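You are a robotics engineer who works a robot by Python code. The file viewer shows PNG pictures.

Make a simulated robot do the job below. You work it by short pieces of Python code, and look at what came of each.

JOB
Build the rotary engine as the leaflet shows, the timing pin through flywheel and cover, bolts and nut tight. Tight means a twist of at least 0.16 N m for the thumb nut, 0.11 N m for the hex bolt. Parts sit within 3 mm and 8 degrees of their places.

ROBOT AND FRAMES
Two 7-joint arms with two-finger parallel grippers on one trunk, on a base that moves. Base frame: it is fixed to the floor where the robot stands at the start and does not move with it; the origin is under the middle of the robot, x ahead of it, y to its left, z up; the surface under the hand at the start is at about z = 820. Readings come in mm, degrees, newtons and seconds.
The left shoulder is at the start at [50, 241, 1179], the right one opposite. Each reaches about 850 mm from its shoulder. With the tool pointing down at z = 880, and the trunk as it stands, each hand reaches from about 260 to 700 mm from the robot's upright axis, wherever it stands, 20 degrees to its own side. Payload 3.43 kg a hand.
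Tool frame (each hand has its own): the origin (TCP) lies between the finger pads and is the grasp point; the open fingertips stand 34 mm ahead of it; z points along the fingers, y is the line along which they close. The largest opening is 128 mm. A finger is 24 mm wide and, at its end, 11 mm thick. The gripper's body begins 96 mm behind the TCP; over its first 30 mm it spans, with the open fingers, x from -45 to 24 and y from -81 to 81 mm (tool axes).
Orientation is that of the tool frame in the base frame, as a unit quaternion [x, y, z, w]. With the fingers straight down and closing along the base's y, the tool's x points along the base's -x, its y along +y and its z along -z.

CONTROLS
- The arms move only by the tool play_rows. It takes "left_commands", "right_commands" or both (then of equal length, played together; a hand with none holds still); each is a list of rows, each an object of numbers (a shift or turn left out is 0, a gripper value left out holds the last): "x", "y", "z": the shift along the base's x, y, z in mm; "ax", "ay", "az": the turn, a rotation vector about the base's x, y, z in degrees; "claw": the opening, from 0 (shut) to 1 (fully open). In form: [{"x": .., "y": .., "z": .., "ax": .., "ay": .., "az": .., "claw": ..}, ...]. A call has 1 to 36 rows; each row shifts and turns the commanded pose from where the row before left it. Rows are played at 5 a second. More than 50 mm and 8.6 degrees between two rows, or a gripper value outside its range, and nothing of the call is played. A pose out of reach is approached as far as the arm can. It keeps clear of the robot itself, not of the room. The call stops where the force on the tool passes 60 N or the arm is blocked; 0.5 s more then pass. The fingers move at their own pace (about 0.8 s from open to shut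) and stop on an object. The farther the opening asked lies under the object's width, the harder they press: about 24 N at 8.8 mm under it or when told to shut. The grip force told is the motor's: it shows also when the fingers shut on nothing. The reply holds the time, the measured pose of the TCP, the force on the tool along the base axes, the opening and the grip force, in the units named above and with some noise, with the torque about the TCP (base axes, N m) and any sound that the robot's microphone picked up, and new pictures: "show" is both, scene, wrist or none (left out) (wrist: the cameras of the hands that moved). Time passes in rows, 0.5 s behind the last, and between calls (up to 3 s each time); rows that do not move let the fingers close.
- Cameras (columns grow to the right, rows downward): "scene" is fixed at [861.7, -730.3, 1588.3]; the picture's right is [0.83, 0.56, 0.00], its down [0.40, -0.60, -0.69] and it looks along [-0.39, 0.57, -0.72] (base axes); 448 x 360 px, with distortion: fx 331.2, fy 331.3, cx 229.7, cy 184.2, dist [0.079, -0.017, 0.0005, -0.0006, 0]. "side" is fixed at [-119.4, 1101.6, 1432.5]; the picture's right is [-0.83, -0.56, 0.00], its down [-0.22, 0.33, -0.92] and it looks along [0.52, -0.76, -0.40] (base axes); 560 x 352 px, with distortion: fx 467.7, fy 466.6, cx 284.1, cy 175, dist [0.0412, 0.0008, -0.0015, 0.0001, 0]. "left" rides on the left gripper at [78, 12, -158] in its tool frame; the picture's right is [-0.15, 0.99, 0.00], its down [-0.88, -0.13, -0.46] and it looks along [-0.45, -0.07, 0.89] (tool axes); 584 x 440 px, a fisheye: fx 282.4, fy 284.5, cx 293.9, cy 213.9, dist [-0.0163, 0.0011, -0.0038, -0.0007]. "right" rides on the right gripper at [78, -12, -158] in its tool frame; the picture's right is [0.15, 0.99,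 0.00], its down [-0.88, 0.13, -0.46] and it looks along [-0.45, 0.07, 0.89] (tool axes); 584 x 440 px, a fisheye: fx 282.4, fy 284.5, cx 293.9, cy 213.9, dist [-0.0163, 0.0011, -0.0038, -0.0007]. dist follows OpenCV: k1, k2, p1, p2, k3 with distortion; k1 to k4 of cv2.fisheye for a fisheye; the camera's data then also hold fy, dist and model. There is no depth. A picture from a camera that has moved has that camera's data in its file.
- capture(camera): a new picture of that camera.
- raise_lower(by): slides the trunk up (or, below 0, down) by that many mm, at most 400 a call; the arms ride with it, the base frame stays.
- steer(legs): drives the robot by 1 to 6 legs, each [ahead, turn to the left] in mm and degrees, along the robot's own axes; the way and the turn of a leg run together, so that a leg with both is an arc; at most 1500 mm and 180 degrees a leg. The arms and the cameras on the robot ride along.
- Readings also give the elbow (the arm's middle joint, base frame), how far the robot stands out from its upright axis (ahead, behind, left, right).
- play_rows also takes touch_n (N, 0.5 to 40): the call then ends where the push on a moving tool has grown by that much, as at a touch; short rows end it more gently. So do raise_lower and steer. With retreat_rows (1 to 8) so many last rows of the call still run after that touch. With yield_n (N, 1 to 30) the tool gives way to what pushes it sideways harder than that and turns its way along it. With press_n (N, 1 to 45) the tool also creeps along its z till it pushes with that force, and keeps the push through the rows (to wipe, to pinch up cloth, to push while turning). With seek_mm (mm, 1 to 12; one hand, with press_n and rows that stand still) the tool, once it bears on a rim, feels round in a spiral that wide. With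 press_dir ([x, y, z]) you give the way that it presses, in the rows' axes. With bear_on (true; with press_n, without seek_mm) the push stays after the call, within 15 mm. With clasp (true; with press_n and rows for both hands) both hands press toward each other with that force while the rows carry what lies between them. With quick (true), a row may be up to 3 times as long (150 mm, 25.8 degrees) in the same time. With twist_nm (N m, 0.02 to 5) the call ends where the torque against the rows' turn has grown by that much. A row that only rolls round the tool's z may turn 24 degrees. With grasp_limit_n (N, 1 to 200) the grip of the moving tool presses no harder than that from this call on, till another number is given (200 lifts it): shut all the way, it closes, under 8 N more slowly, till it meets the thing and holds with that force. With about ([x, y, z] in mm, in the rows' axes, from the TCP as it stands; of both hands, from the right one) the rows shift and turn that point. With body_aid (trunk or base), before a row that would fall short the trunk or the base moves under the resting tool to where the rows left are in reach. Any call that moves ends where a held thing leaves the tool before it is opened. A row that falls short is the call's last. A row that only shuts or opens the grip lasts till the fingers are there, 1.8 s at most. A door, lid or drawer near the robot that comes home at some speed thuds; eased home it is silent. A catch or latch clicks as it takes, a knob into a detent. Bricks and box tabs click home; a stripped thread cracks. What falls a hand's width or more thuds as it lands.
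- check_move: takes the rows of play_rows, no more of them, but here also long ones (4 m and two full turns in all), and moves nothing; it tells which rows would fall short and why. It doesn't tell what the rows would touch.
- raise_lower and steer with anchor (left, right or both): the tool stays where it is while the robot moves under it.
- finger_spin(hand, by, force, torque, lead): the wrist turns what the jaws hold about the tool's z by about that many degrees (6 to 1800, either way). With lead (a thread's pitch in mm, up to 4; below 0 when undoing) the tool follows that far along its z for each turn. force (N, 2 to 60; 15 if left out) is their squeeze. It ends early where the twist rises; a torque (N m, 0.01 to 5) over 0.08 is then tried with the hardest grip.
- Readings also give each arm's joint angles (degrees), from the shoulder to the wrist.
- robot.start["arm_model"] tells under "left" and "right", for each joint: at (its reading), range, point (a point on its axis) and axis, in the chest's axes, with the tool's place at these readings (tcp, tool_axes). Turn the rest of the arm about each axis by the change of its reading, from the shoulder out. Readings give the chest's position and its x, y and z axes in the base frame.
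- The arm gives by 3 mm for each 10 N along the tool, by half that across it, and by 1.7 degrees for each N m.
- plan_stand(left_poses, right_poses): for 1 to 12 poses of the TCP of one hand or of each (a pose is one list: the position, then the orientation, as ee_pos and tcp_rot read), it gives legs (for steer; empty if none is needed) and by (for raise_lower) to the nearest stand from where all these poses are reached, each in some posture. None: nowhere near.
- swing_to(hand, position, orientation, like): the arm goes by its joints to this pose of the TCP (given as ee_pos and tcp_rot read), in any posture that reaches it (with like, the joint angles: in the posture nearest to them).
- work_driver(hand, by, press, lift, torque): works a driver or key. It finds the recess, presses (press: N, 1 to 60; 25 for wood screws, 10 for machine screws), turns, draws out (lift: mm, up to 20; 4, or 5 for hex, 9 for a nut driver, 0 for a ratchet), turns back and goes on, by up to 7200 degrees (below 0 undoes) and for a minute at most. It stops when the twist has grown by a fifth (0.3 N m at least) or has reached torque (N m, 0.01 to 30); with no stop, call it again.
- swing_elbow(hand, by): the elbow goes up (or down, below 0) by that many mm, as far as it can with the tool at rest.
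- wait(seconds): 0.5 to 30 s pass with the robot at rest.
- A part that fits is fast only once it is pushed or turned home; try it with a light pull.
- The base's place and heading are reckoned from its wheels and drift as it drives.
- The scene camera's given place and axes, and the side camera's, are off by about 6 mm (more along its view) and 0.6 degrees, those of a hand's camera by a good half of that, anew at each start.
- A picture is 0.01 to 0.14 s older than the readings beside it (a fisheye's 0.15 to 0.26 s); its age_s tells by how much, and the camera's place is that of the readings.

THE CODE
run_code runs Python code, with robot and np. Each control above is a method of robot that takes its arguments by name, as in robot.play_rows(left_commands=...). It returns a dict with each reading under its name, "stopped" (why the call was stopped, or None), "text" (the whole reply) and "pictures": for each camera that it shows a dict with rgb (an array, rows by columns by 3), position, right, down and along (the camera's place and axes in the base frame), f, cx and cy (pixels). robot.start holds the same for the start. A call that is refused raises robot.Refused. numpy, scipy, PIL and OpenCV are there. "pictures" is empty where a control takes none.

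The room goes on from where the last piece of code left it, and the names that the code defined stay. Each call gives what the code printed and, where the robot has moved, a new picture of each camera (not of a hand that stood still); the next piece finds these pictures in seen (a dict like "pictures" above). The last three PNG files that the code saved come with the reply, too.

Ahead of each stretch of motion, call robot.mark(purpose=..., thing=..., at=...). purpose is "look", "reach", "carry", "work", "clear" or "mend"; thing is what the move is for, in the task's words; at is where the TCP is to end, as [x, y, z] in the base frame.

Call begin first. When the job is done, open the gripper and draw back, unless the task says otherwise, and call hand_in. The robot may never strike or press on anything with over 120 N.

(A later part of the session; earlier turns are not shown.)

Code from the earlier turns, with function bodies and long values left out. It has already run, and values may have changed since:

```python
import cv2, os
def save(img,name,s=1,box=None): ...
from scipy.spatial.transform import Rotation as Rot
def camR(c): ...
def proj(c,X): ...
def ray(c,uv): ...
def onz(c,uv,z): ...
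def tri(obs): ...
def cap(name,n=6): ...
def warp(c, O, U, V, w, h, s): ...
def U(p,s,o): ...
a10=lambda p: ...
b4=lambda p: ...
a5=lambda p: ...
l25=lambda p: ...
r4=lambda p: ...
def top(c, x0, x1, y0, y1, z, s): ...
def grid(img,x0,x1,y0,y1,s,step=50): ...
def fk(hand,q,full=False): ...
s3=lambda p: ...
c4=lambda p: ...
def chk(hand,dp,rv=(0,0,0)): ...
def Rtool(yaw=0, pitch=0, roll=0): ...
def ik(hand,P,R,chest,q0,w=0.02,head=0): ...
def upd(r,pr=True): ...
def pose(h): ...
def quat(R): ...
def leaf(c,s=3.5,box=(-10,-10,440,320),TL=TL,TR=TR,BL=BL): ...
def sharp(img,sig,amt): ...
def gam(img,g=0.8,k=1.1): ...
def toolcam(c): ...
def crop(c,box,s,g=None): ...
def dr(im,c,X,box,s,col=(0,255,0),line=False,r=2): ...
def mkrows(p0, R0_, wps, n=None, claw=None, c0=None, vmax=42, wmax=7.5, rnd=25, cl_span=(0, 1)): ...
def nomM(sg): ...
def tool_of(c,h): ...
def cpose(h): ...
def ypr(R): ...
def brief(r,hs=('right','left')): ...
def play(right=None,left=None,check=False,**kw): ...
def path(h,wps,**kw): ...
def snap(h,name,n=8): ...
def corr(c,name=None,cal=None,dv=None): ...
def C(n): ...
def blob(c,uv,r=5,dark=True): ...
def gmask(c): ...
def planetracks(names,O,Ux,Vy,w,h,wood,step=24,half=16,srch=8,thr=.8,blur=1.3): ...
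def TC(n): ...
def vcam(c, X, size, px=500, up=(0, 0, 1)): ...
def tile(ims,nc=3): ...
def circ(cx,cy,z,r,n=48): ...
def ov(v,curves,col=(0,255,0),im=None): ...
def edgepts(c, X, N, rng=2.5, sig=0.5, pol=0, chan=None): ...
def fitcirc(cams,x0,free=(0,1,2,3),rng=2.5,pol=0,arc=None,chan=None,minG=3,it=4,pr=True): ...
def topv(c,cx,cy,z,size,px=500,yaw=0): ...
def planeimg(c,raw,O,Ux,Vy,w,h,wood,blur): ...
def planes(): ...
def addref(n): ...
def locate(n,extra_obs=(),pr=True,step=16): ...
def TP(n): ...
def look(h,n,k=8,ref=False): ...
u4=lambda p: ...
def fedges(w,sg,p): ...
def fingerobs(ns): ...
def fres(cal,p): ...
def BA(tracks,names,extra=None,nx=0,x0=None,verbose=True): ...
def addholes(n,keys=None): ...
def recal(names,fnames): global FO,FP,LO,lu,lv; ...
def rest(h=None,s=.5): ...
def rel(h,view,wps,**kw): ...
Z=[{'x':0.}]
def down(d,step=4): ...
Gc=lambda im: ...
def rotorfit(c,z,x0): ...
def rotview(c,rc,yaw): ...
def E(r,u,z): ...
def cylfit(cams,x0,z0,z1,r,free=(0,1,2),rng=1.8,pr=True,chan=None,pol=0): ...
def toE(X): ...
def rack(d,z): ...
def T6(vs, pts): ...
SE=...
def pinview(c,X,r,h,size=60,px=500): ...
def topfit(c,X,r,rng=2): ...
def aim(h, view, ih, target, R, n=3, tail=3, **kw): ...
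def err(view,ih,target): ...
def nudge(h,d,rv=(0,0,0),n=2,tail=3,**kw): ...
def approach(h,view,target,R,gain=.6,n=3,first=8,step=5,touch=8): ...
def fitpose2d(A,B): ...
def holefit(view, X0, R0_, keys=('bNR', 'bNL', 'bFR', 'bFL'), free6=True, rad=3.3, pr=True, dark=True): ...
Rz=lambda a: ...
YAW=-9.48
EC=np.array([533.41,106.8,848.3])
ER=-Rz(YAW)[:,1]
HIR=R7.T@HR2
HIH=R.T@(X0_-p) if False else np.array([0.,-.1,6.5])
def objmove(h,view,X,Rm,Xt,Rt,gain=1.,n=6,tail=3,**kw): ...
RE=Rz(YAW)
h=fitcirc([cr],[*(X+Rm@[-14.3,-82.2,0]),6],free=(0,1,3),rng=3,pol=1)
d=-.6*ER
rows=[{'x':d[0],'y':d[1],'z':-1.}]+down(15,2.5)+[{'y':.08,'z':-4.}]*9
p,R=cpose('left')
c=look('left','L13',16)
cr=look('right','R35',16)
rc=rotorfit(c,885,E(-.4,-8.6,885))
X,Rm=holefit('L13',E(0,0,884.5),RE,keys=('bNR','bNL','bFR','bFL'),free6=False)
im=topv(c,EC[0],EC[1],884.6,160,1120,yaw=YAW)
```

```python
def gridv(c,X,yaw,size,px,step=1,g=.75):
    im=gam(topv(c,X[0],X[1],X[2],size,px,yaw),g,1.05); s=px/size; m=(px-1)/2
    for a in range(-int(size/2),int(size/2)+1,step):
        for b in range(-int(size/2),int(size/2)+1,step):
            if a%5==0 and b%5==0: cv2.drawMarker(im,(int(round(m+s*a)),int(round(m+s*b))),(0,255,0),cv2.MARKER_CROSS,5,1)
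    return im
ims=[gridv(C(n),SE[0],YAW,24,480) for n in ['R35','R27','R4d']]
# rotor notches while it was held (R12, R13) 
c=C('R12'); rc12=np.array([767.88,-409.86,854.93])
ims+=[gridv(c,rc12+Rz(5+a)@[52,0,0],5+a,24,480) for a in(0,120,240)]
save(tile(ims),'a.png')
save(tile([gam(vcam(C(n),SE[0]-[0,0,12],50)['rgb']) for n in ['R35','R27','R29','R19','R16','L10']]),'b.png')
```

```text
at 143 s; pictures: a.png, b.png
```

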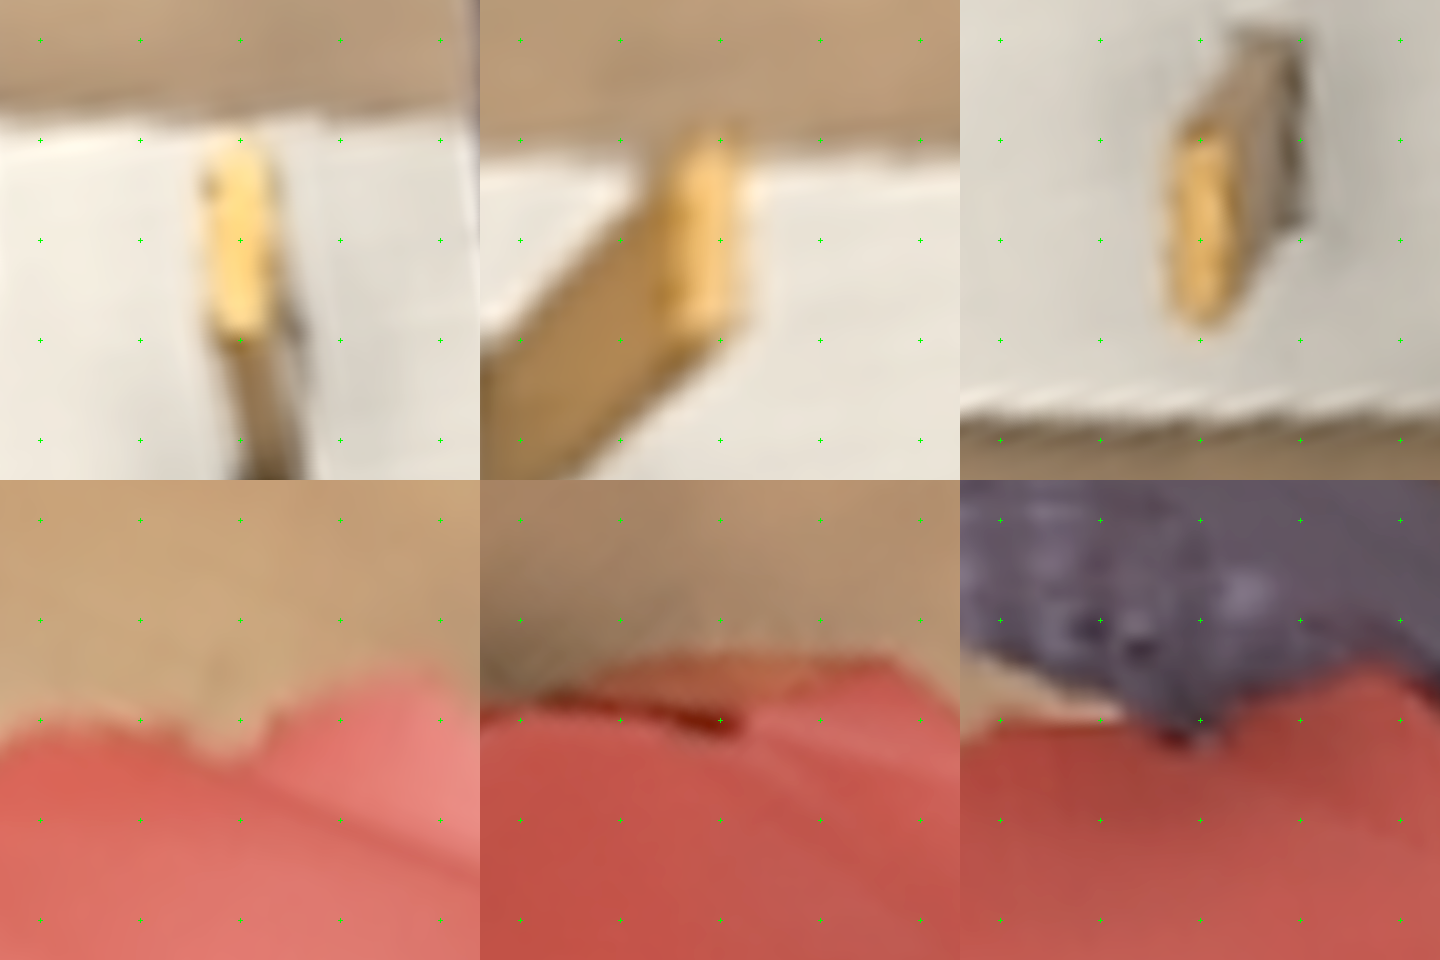

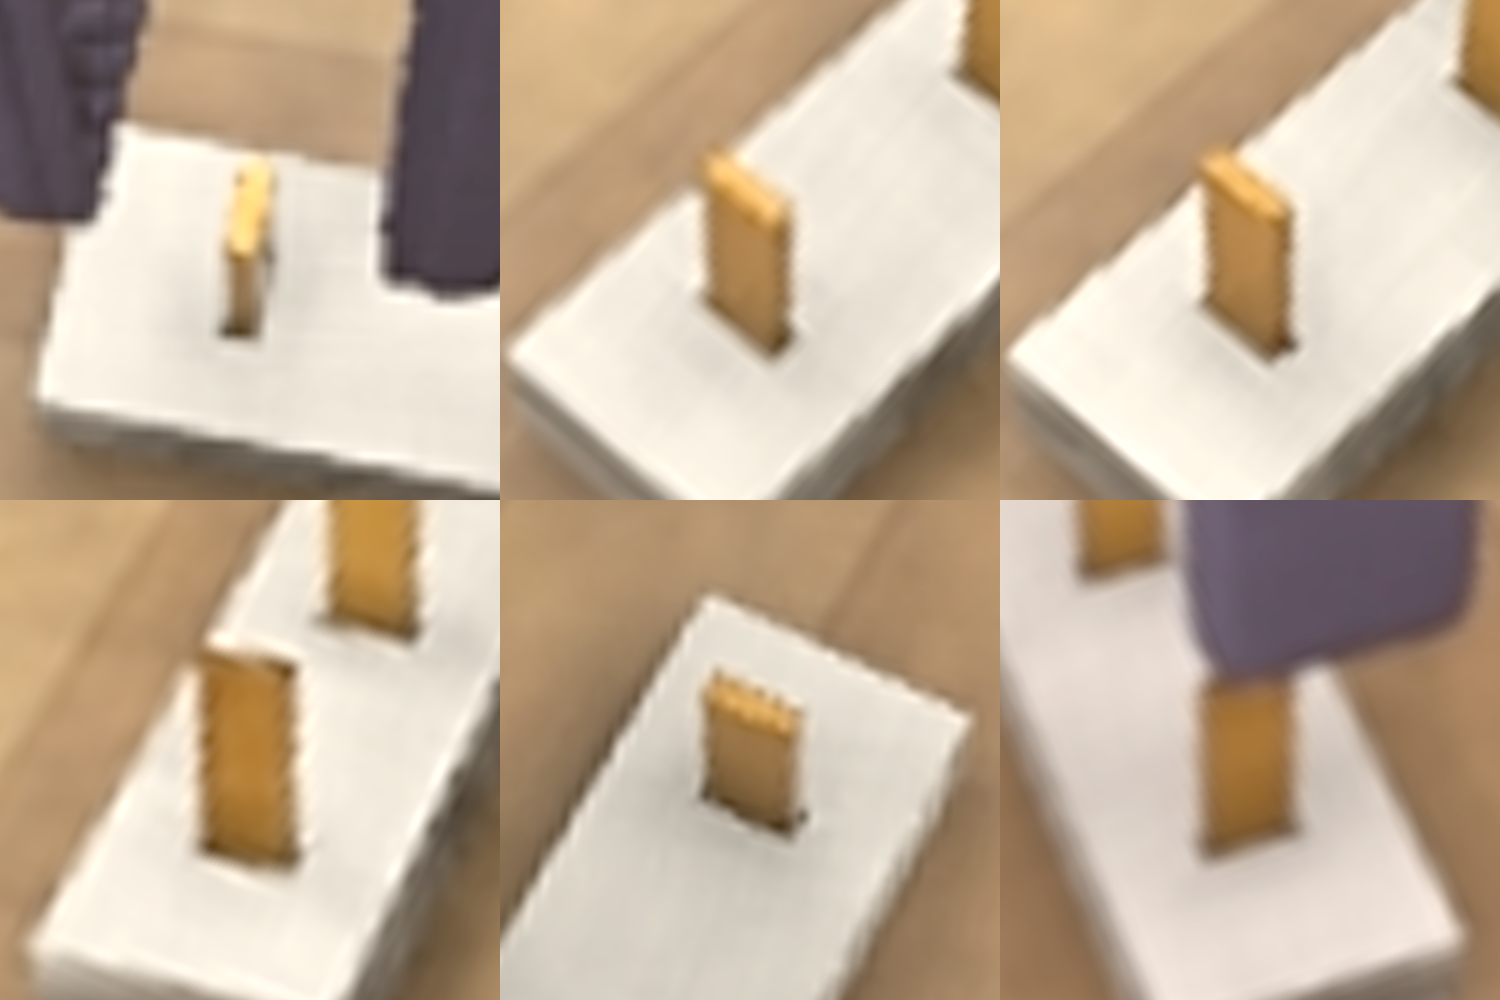

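```python
ns=['L2','L4','L5','R19','R22','L13']
vs={n:vcam(C(n),[503,418,835],120) for n in ns}
save(tile([v['rgb'] for v in vs.values()]),'a.png')
vs2={n:vcam(C(n),[514,291,828],70) for n in ['L2','L4','L5','R19','R22','side']}
save(tile([v['rgb'] for v in vs2.values()]),'b.png')
vs3={n:vcam(C(n),[685,147,828],50) for n in ['L2','L12','L13','R4d','R16','side']}
save(tile([v['rgb'] for v in vs3.values()]),'c.png')
```

```text
at 143 s; pictures: a.png, b.png, c.png
```

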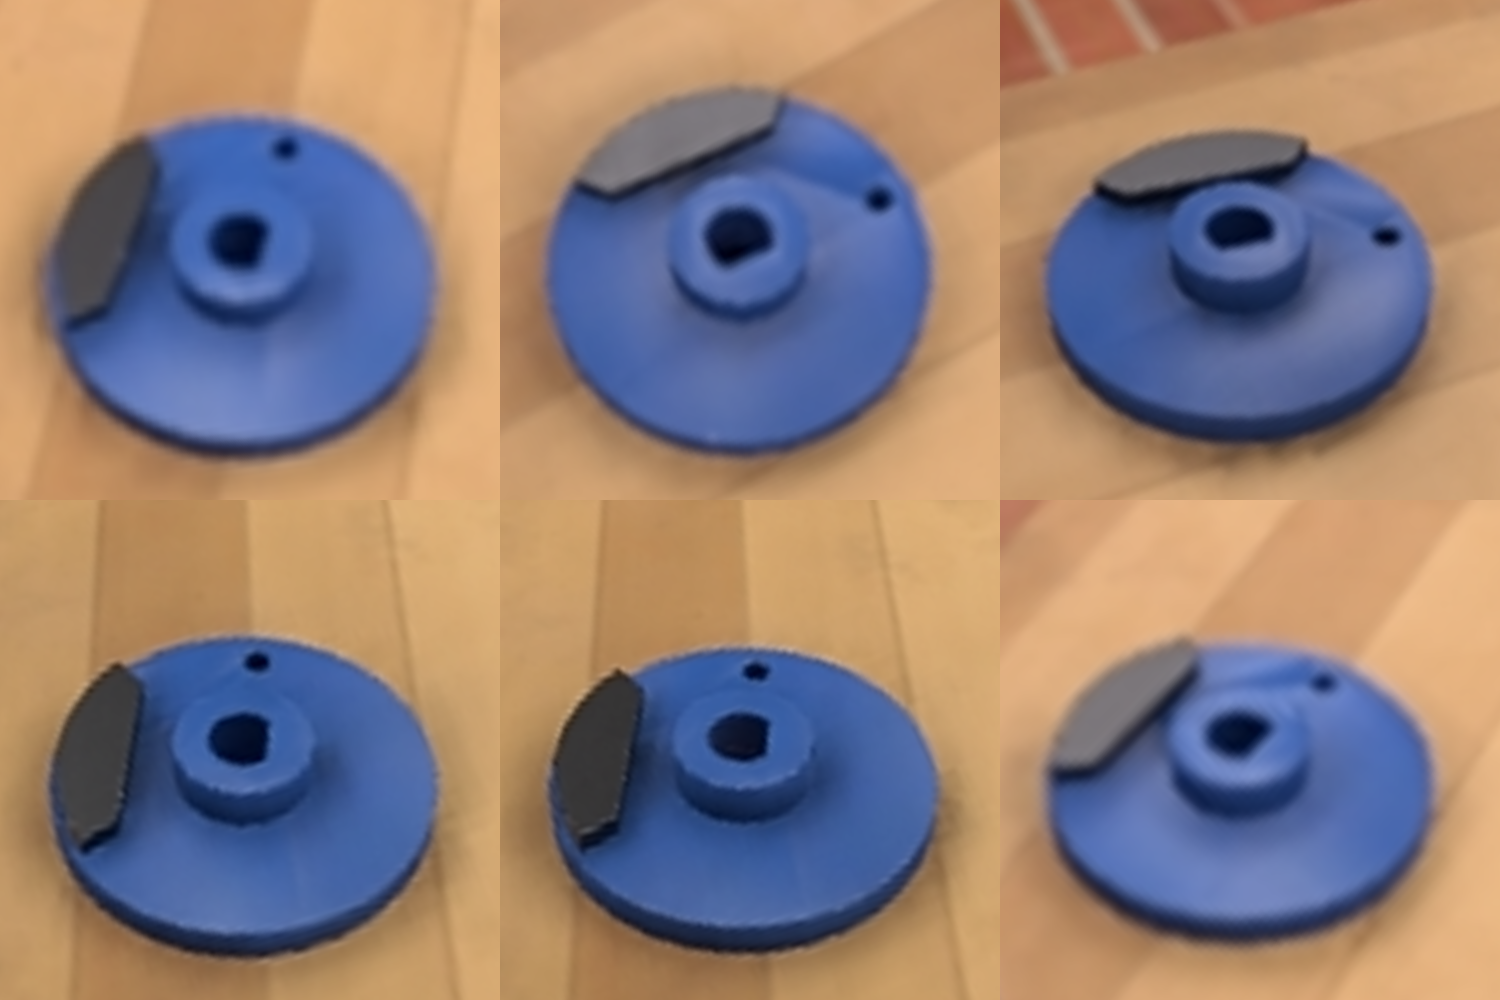

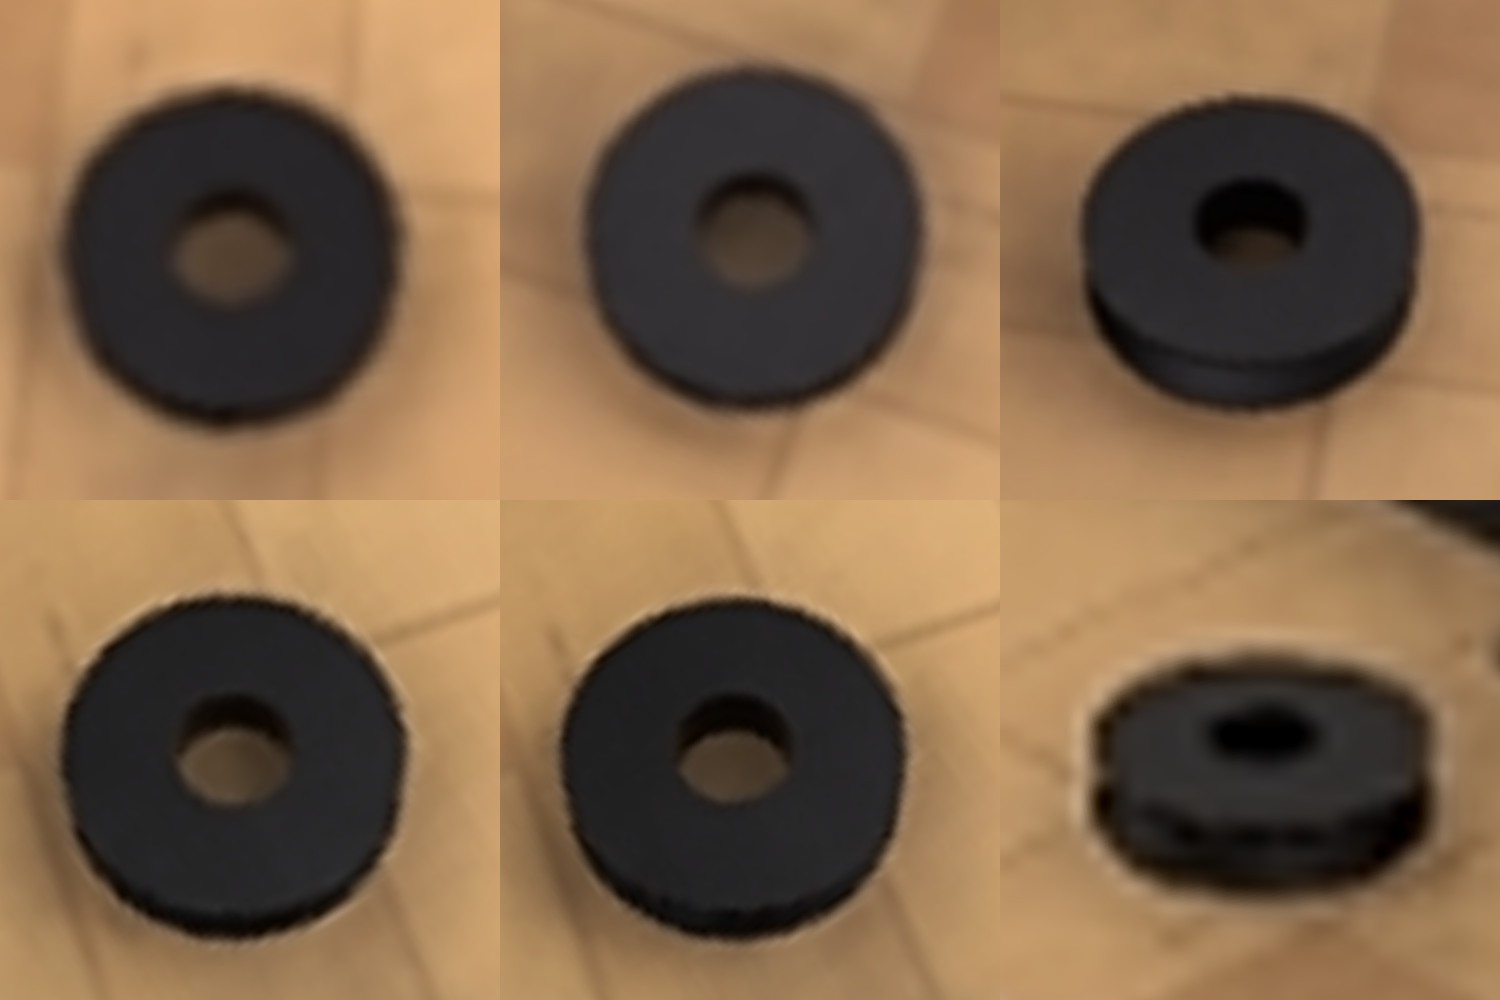

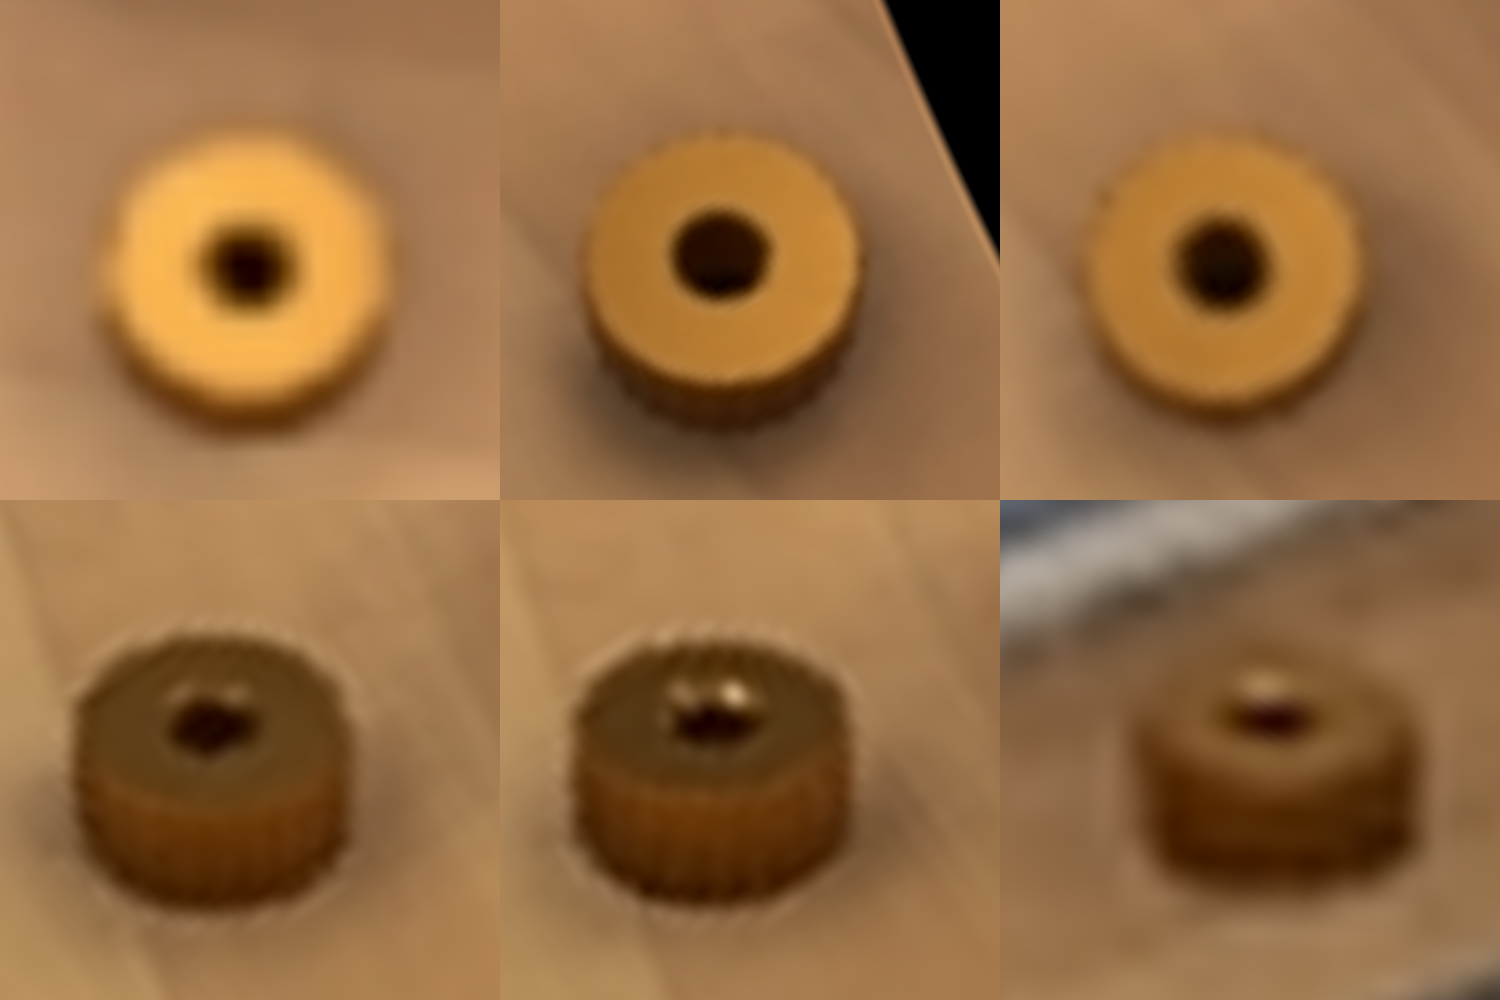

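```python
FWh=T6(vs,[(285,149),(879,200),(1386,236),(257,661),(756,671),(1324,683)])
FWc=T6(vs,[(242,240),(739,238),(1239,229),(243,740),(742,736),(1240,734)])
cs=[C(n) for n in ns]
Bc=lambda im:im[...,2]-im[...,0]
FWd=fitcirc(cs,[FWc[0],FWc[1],FWh[2],46],rng=2,pol=-1,chan=Bc,arc=(-1,0.1))
d=FWh[:2]-FWd[:2]; print(np.hypot(*d),np.degrees(np.arctan2(d[1],d[0])))
PU=T6(vs2,[(232,245),(755,230),(1251,223),(234,749),(734,747),(1263,733)])
NU=T6(vs3,[(249,267),(722,254),(1223,264),(211,718),(713,716),(1268,712)])
PU2=fitcirc([C(n) for n in ['L2','L4','L5','R19','R22']],[*PU,24],rng=2,pol=1,arc=(-1,.1))
```

```text
[511.99 452.76 828.72] 0.7
[501.09 416.37 841.11] 1.3
circle [500.82 416.21 829.05  46.84] n 206 med 0.1
38.21729856796216 73.00930238422012
[511.68 291.06 831.11] 2.7
[681.22 147.31 833.11] 8.5
circle [511.57 291.16 831.15  23.82] n 195 med 0.1
at 143 s; pictures: none, as the robot has not moved
```

```python
p,R=TP('L13')
ll=mkrows(p,R,[([525,230,1020],None),([500.9,416.3,960],Rtool(163))],claw=52,c0=108,n=12,cl_span=(.4,.41))
p,R=TP('R35'); t=SE[0]+[0,0,26]; d=t-p
rr=[dict(x=d[0]*.75/3,y=d[1]*.75/3,z=-8/3,az=-.1,claw=14/128) for i in range(3)]+down(-d[2]-8,3)
robot.mark(purpose='reach',thing='first apex seal (left hand goes above the flywheel)',at=t.tolist())
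r=play(right=rr+Z*2,left=ll+Z*3,check=True)
c=look('right','R36',12); e=err('R36',[0,0,26],SE[0]); print(toE(EC+e))
c2=look('left','L14',ref=True)
def box3(X,yaw,a,b,h):
    Rm=Rz(yaw); q=np.array([[a,b,0],[a,-b,0],[-a,-b,0],[-a,b,0],[a,b,0]])/2@Rm.T+X
    return [q,q-[0,0,h]]
save(tile([gridv(c,SE[0],YAW,24,500),ov(vcam(c,SE[0]-[0,0,8],40),box3(SE[0],YAW,10,3,23))],2),'a.png')
```

```text
t=146.1 stopped=None
 right p=[509.8 -91.9 888. ] ypr=[-9.68 -0.02  0.07] F=[0.0, -0.5, 0.5] T=[-0.02, 0.03, -0.02] w=13.7 gf=0.0 q=[  90   50 -101  132  -98   82  -77]
 left p=[500.1 412.7 959.9] ypr=[162.84  -0.07  -0.13] F=[0.2, 0.3, 0.5] T=[-0.02, -0.05, 0.0] w=51.9 gf=0.0 q=[ 112   66 -112  113  -83   85   16]
 left joints allow a turn about the tool's z of: [180.0, -150.0] | right joints allow a turn about the tool's z of: [250.0, -90.0]
R36 pts 91 med 0.19 dv [ 0.21  0.41 -0.76  0.1  -0.04  0.09] TCP [510.12 -91.12 887.28] ypr [-9.59  0.    0.18]
err [0.46 1.6  1.11]
[-1.656  0.187]
L14 pts 115 med 0.2 dv [ 0.32  0.93  0.12  0.08 -0.01  0.06] TCP [500.44 413.82 960.1 ] ypr [162.9   -0.05  -0.21]
at 146 s; pictures: scene, right, left, side, a.png
```

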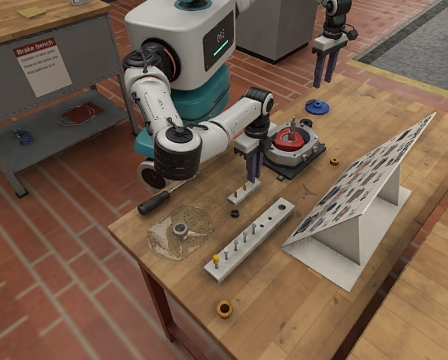

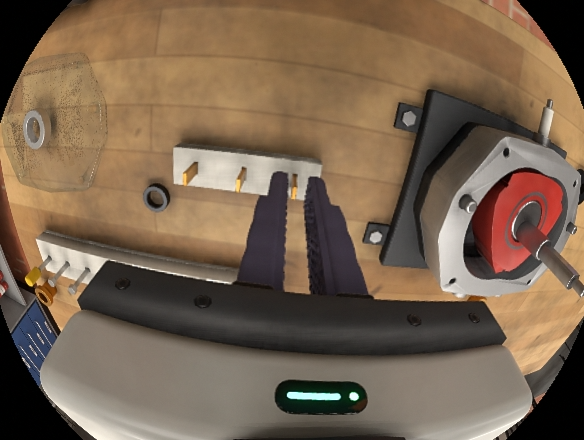

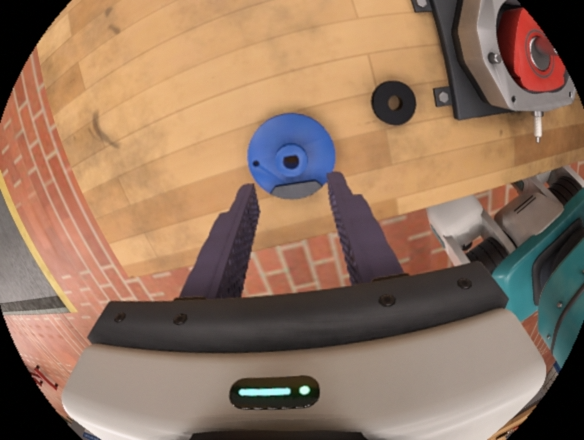

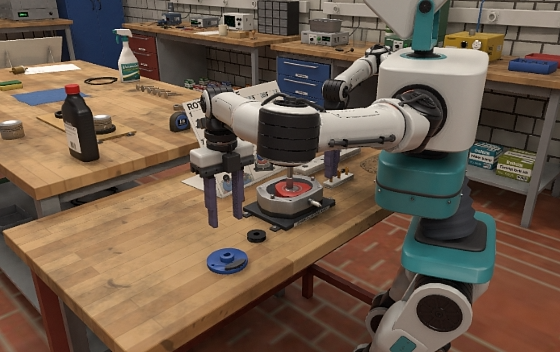

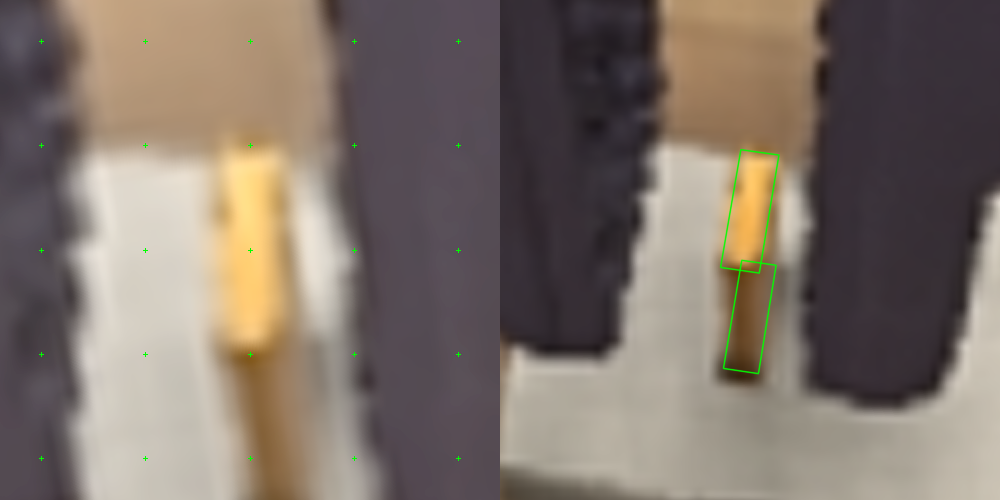

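```python
r=nudge('right',[-.3,-1.5,-1.0])
c=look('right','R37',12); e=err('R37',[0,0,26],SE[0]); print(toE(EC+e))
if abs(e@ER)<.7:
    r=play(right=[{'claw':0.}]+Z*2)
    c=look('right','R38',16); p,R=TP('R38'); SIH=R.T@(SE[0]-p); print(SIH)
save(tile([gam(vcam(c,SE[0]-[0,0,8],40)['rgb'],.6),ov(vcam(c,SE[0]-[0,0,8],40),box3(SE[0],YAW,10,3,23))],2),'a.png')
```

```text
t=147.2 stopped=None
 right p=[512.3 -93.4 886.6] ypr=[-9.67 -0.02  0.15] F=[0.1, -0.8, 0.4] T=[0.02, 0.0, -0.03] w=13.7 gf=0.0 q=[  90   50 -101  132  -98   82  -77]
 right joints allow a turn about the tool's z of: [250.0, -90.0]
R37 pts 97 med 0.22 dv [-0.86  0.51 -0.29  0.02  0.07  0.06] TCP [511.29 -92.76 886.22] ypr [-9.61 -0.09  0.16]
err [ 1.58 -0.04  0.04]
[-0.22   1.561]
t=148.8 stopped=None
 right p=[512.3 -93.3 886.6] ypr=[-9.67 -0.02  0.15] F=[-0.5, 0.2, 0.0] T=[0.01, -0.01, 0.04] w=1.8 gf=24.1 q=[  91   50 -102  132  -97   81  -77]
 right joints allow a turn about the tool's z of: [250.0, -90.0]
R38 pts 99 med 0.18 dv [-0.94  0.46 -0.27  0.02  0.06  0.07] TCP [511.26 -92.71 886.27] ypr [-9.6  -0.08  0.16]
[ 1.531 -0.27  26.089]
at 149 s; pictures: scene, right, side, a.png
```

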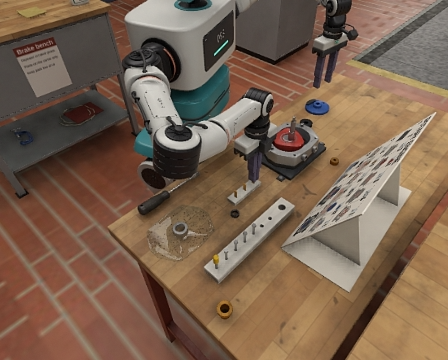

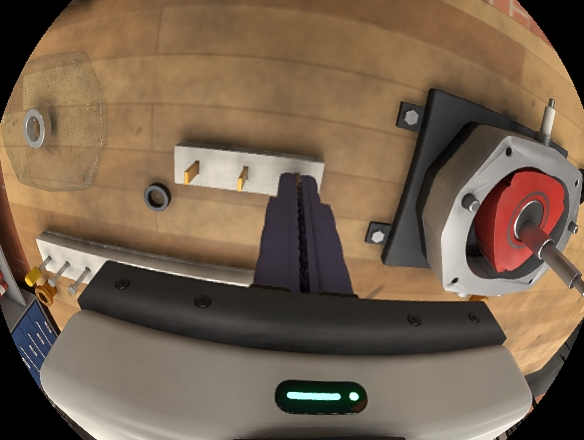

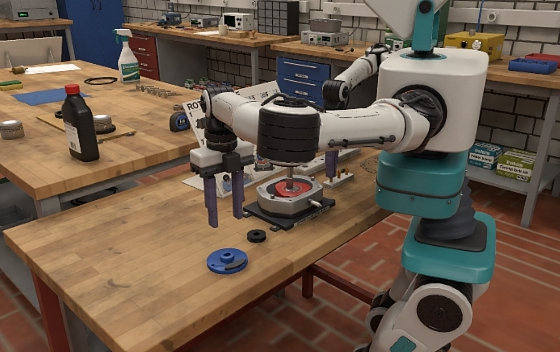

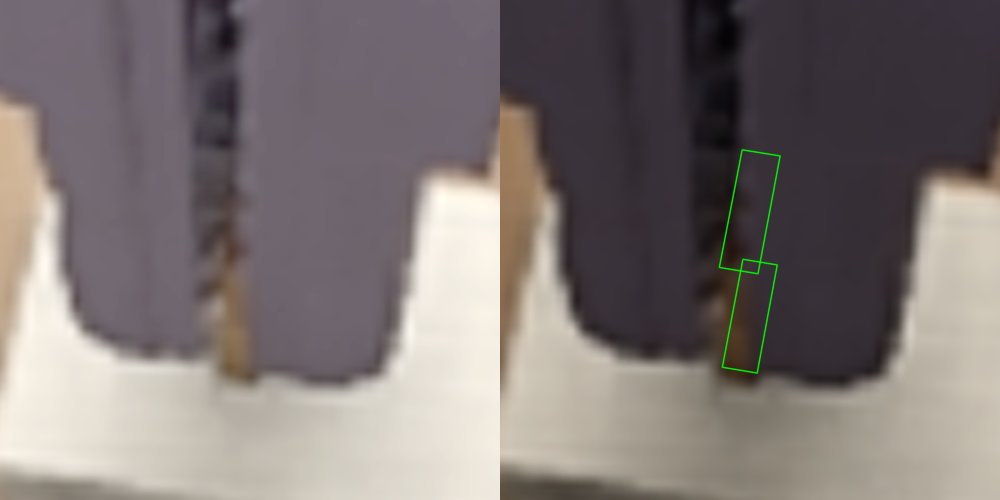

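```python
RCn=E(0.1,-8.5,884.8)
def apex(k,r=55.5,RCn_=None,yaw=None):
    a=(YAW if yaw is None else yaw)+k; return (RCn if RCn_ is None else RCn_)+Rz(a)@[r,0,0]
Rs=Rtool(YAW+60); stip=np.array([1.53,0,61.5])
t=apex(-120)+[0,0,50]-Rs@stip
robot.mark(purpose='carry',thing='first apex seal',at=list(apex(-120)+[0,0,35]))
p,R=TP('R38')
rows=mkrows(p,R,[(p+[0,0,22],None)],n=4)+mkrows(p+[0,0,22],R,[(p+[0,0,75],Rtool(YAW+8)),(t+[3,-40,8],Rtool(YAW+50)),(t,Rs)],vmax=30,rnd=20)
print(len(rows))
r=play(right=rows+Z*3,check=True)
c=look('right','R39',16,ref=True)
p,R=TP('R39'); S=p+R@stip
X,Rm=holefit('R39',E(0,0,884.5),RE,keys=('bNR','bNL','bFR'),free6=False); print(toE(X))
rc=fitcirc([c],[*RCn,28.28],free=(0,1),rng=2,pol=-1,chan=Gc); print(toE(rc))
SD=corr(cap('side',16)); SC=corr(cap('scene',16))
save(tile([gridv(c,apex(-120),YAW-120,30,500),ov(vcam(c,S+[0,0,10],30),box3(S+[0,0,35.4],YAW+60,10,3,35.4)),ov(vcam(SC,S+[0,0,10],70),box3(S+[0,0,35.4],YAW+60,10,3,35.4))]),'a.png')
```

```text
15
t=152.5 stopped=None
 right p=[487.9  65.8 997.5] ypr=[50.21  0.15  0.17] F=[0.8, 0.2, -0.3] T=[-0.02, -0.01, 0.01] w=1.8 gf=24.2 q=[ 100   18  -89  114  -80   90 -123]
 right joints allow a turn about the tool's z of: [350.0, -50.0]
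R39 pts 146 med 0.19 dv [ 1.05  0.49 -0.37  0.04  0.1   0.04] TCP [488.66  66.41 997.15] ypr [50.25  0.12  0.28]
pose [533.58 107.02 884.5 ] ypr [-9.74  0.    0.  ] res 0.16
[-0.24   0.129]
circle [524.99 108.43 884.8   28.28] n 25 med 0.17
[-0.216 -8.577]
at 153 s; pictures: scene, right, side, a.png
```

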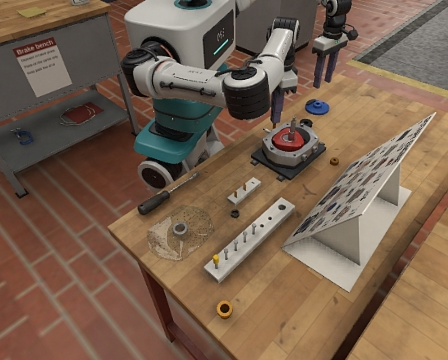

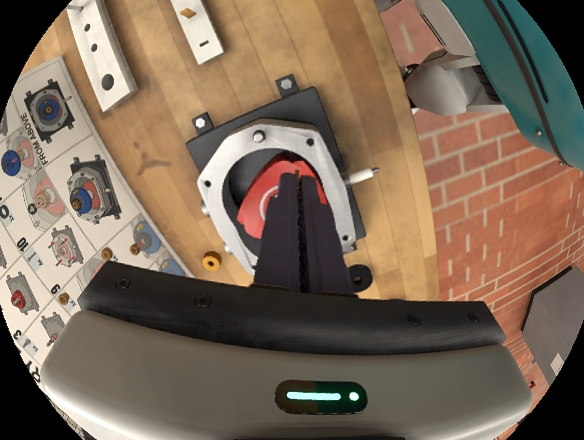

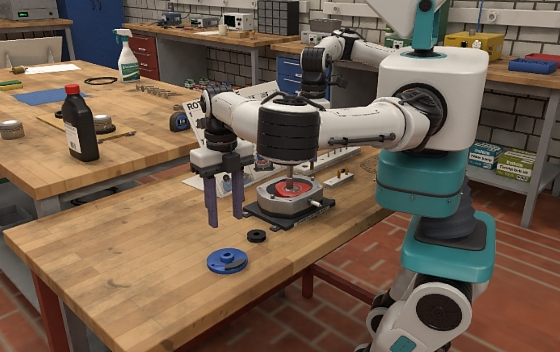

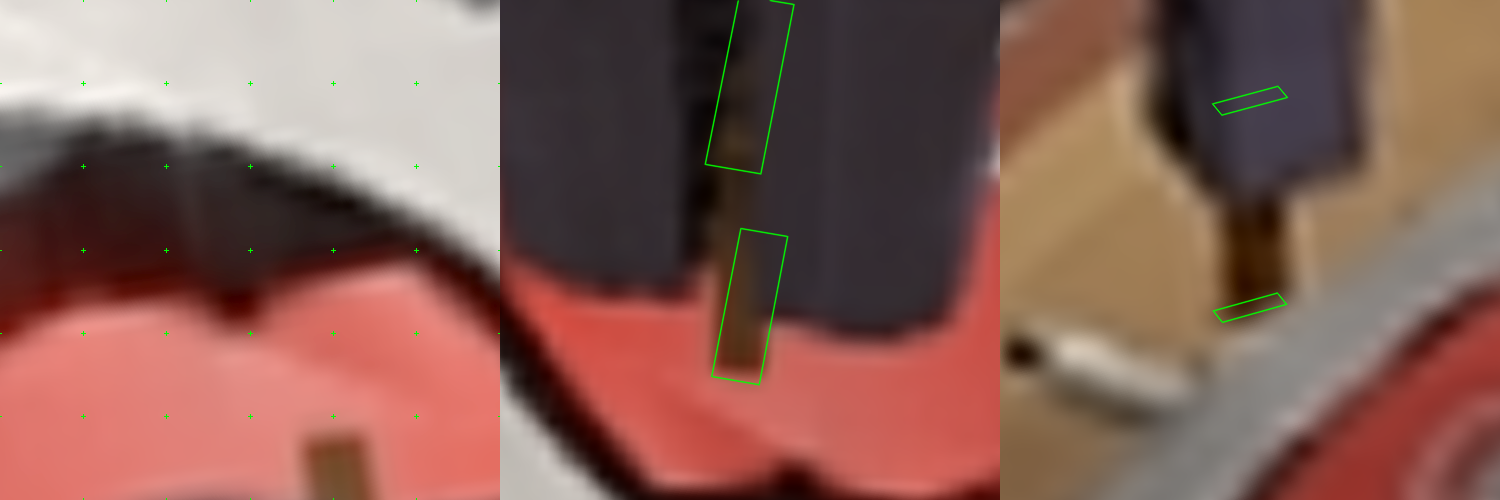

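```python
A1=YAW-120; T1=apex(-120)+Rz(A1)@[.45,.96,0]; stip=np.array([1.4,0,60.6]); Rs=Rtool(A1+180+.5)
def aimg(h,view,ih,target,R,gain=.65,n=5,slow=0,tail=3,**kw):
    p,R0_=TP(view); ih=np.array(ih,float); X=p+R0_@ih
    dR=Rot.from_rotvec(Rot.from_matrix(R@R0_.T).as_rotvec()*gain).as_matrix(); d=np.array(target,float)-X; d[:2]*=gain
    pt=X+d-dR@R0_@ih
    rows=mkrows(p,R0_,[(pt+[0,0,slow],dR@R0_)],n=n)+(down(slow,2.5) if slow else [])
    return play(**{h:rows+Z*tail},**kw)
def sealshow(view,T,A,stip):
    c=C(view); p,R=TP(view); S=p+R@stip; e=Rz(-A)@(S-T); print('radial,ccw,z',e.round(2))
    v=vcam(c,T+[0,0,3],30,600); v['rgb']=gam(v['rgb'],.65)
    im=ov(v,box3(T,A,10,3,0)[:1],(0,255,0)); im=ov(v,box3(S,A,10,3,0)[:1],(0,255,255),im)
    save(tile([v['rgb'],im],2),'a.png'); return e
r=aimg('right','R39',stip,T1+[0,0,4],Rs,n=5,slow=10)
c=look('right','R40',16); e=sealshow('R40',T1,A1,stip)
```

```text
t=155.0 stopped=None
 right p=[491.9  64.6 949.8] ypr=[51.17 -0.06 -0.33] F=[0.3, 0.1, 0.2] T=[-0.05, 0.0, -0.04] w=1.8 gf=23.8 q=[  96   18  -94  115  -86   86 -123]
 right joints allow a turn about the tool's z of: [340.0, -40.0]
R40 pts 108 med 0.21 dv [-0.48  0.49 -0.7   0.04  0.17  0.03] TCP [490.98  65.25 949.  ] ypr [51.19 -0.13 -0.17]
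radial,ccw,z [0.3  0.22 3.61]
at 155 s; pictures: scene, right, side, a.png
```

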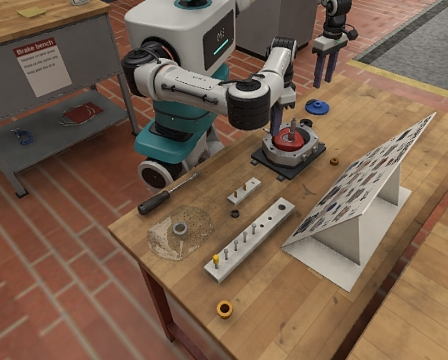

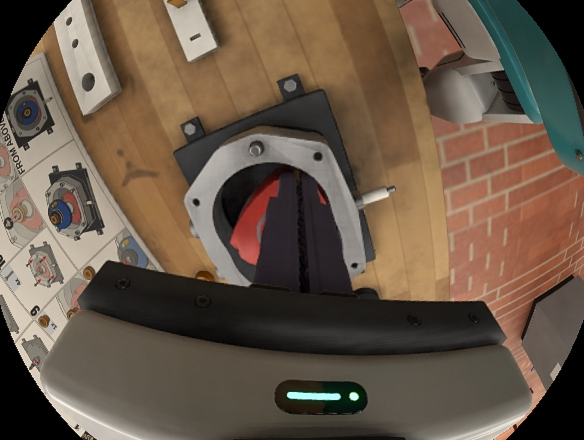

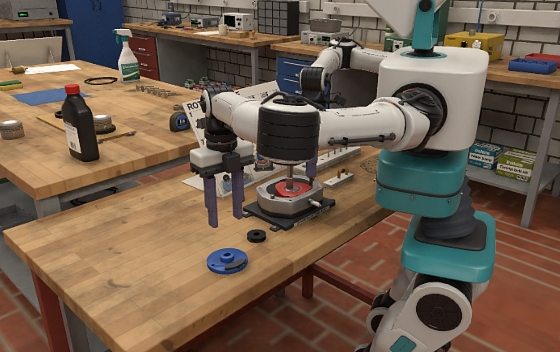

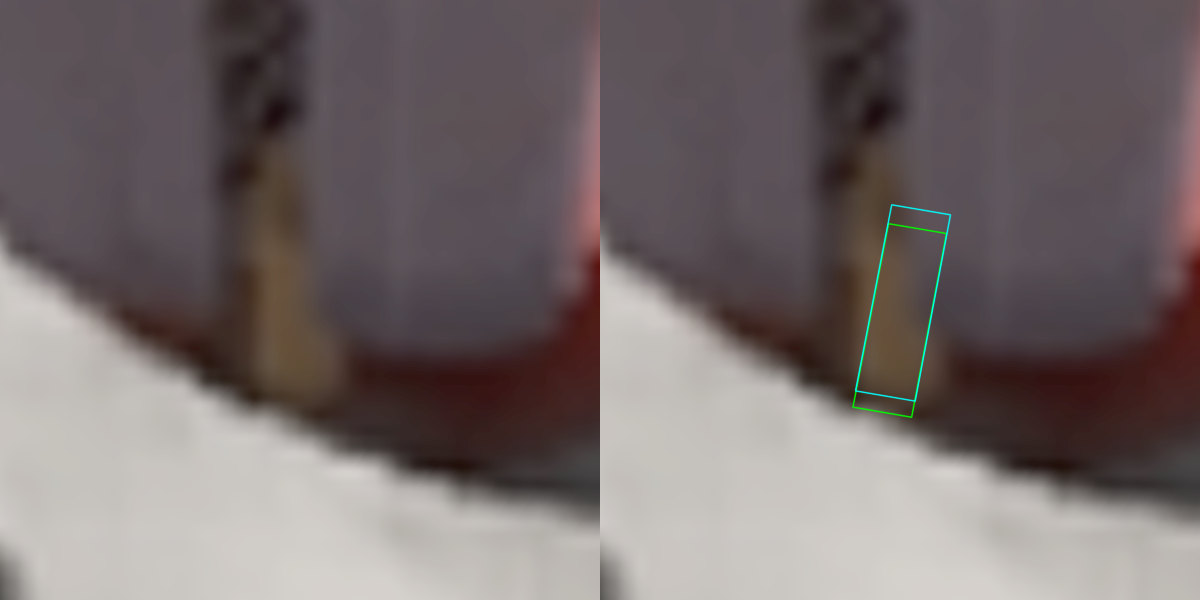

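```python
d=Rz(A1)@[-.25,-.15,0]
rows=[{'x':d[0],'y':d[1],'z':-1.5}]+down(5,1)+down(22.5,2.5)
r=play(right=rows+Z*2,touch_n=3)
r=rest('right')
c=look('right','R41',16); e=sealshow('R41',T1,A1,stip)
```

```text
t=158.6 stopped=None
 right p=[491.2  65.4 920.5] ypr=[51.24 -0.02 -0.15] F=[-0.7, 1.9, 1.3] T=[0.06, 0.06, 0.0] w=1.8 gf=23.5 q=[  93   18  -96  115  -90   84 -123]
 right joints allow a turn about the tool's z of: [290.0, -50.0]
t=159.1 stopped=None
 right p=[491.2  65.4 920.5] ypr=[51.23 -0.02 -0.14] F=[-1.3, 2.9, 0.9] T=[0.07, 0.07, -0.06] w=1.8 gf=23.9 q=[  93   18  -96  115  -90   84 -123]
R41 pts 84 med 0.2 dv [ 0.07 -0.18 -0.55 -0.01  0.12 -0.06] TCP [491.05  65.11 919.91] ypr [51.18 -0.1  -0.06]
radial,ccw,z [  0.34   0.24 -25.49]
at 159 s; pictures: scene, right, side, a.png
```

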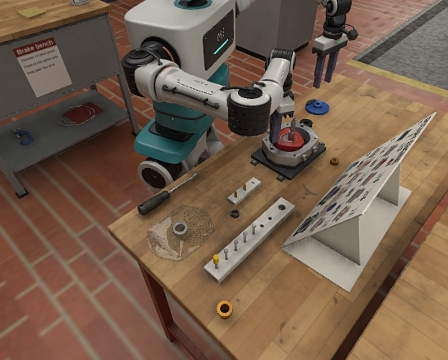

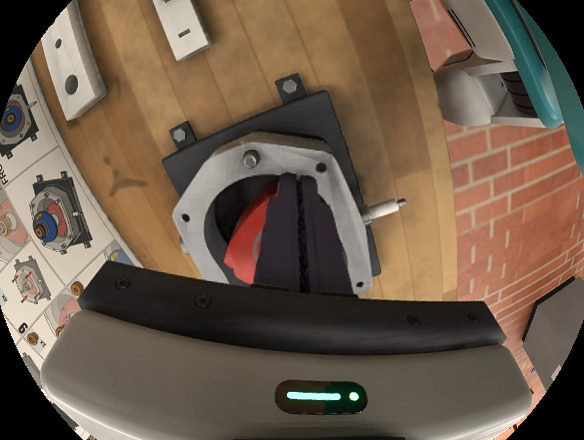

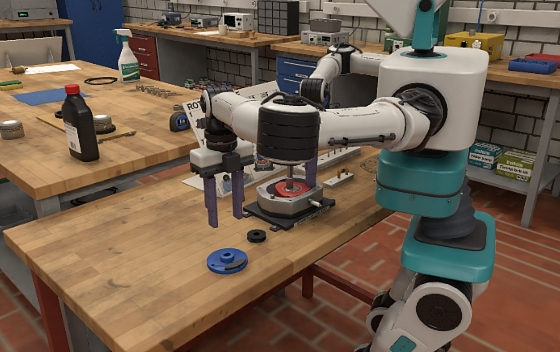

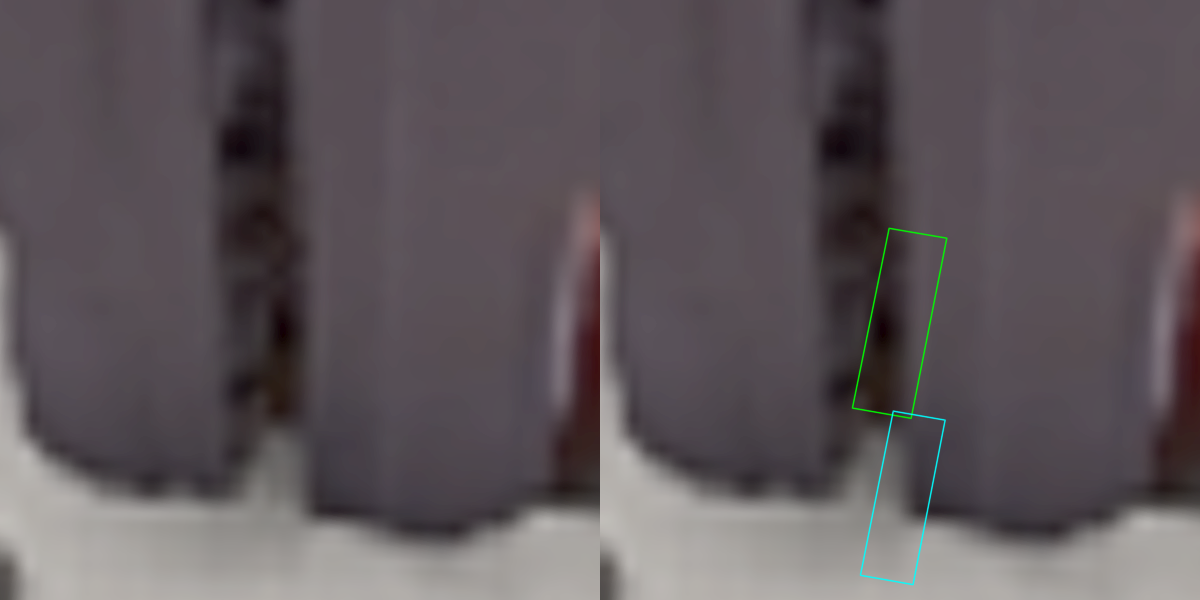

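```python
robot.mark(purpose='clear',thing='first apex seal',at=[491,65,965])
r=play(right=[{'claw':14/128}]+Z)
p,R=cpose('right')
r=play(right=mkrows(p,R,[(p+[0,0,45],None)],n=4)+Z*3)
c=look('right','R42',16)
v=vcam(c,T1,30,600); v['rgb']=gam(v['rgb'],.65)
save(tile([gridv(c,T1-[0,0,1],A1,30,600),ov(v,box3(T1-[0,0,1],A1,10,3,0)[:1])],2),'a.png')
```

```text
t=160.1 stopped=None
 right p=[491.4  65.  920.5] ypr=[51.24 -0.03 -0.15] F=[-1.2, -0.3, -0.4] T=[0.04, 0.02, 0.01] w=13.9 gf=0.1 q=[  93   18  -96  115  -90   84 -123]
 right joints allow a turn about the tool's z of: [290.0, -50.0]
t=161.6 stopped=None
 right p=[489.9  62.9 965.3] ypr=[51.15 -0.03 -0.15] F=[0.0, 0.1, -0.2] T=[0.05, 0.02, -0.01] w=13.9 gf=0.1 q=[  97   18  -92  115  -84   88 -123]
 right joints allow a turn about the tool's z of: [350.0, -50.0]
R42 pts 121 med 0.18 dv [ 0.8   0.64 -0.09  0.11  0.11  0.05] TCP [490.36  63.83 965.3 ] ypr [51.2  -0.02 -0.  ]
at 162 s; pictures: scene, right, side, a.png
```

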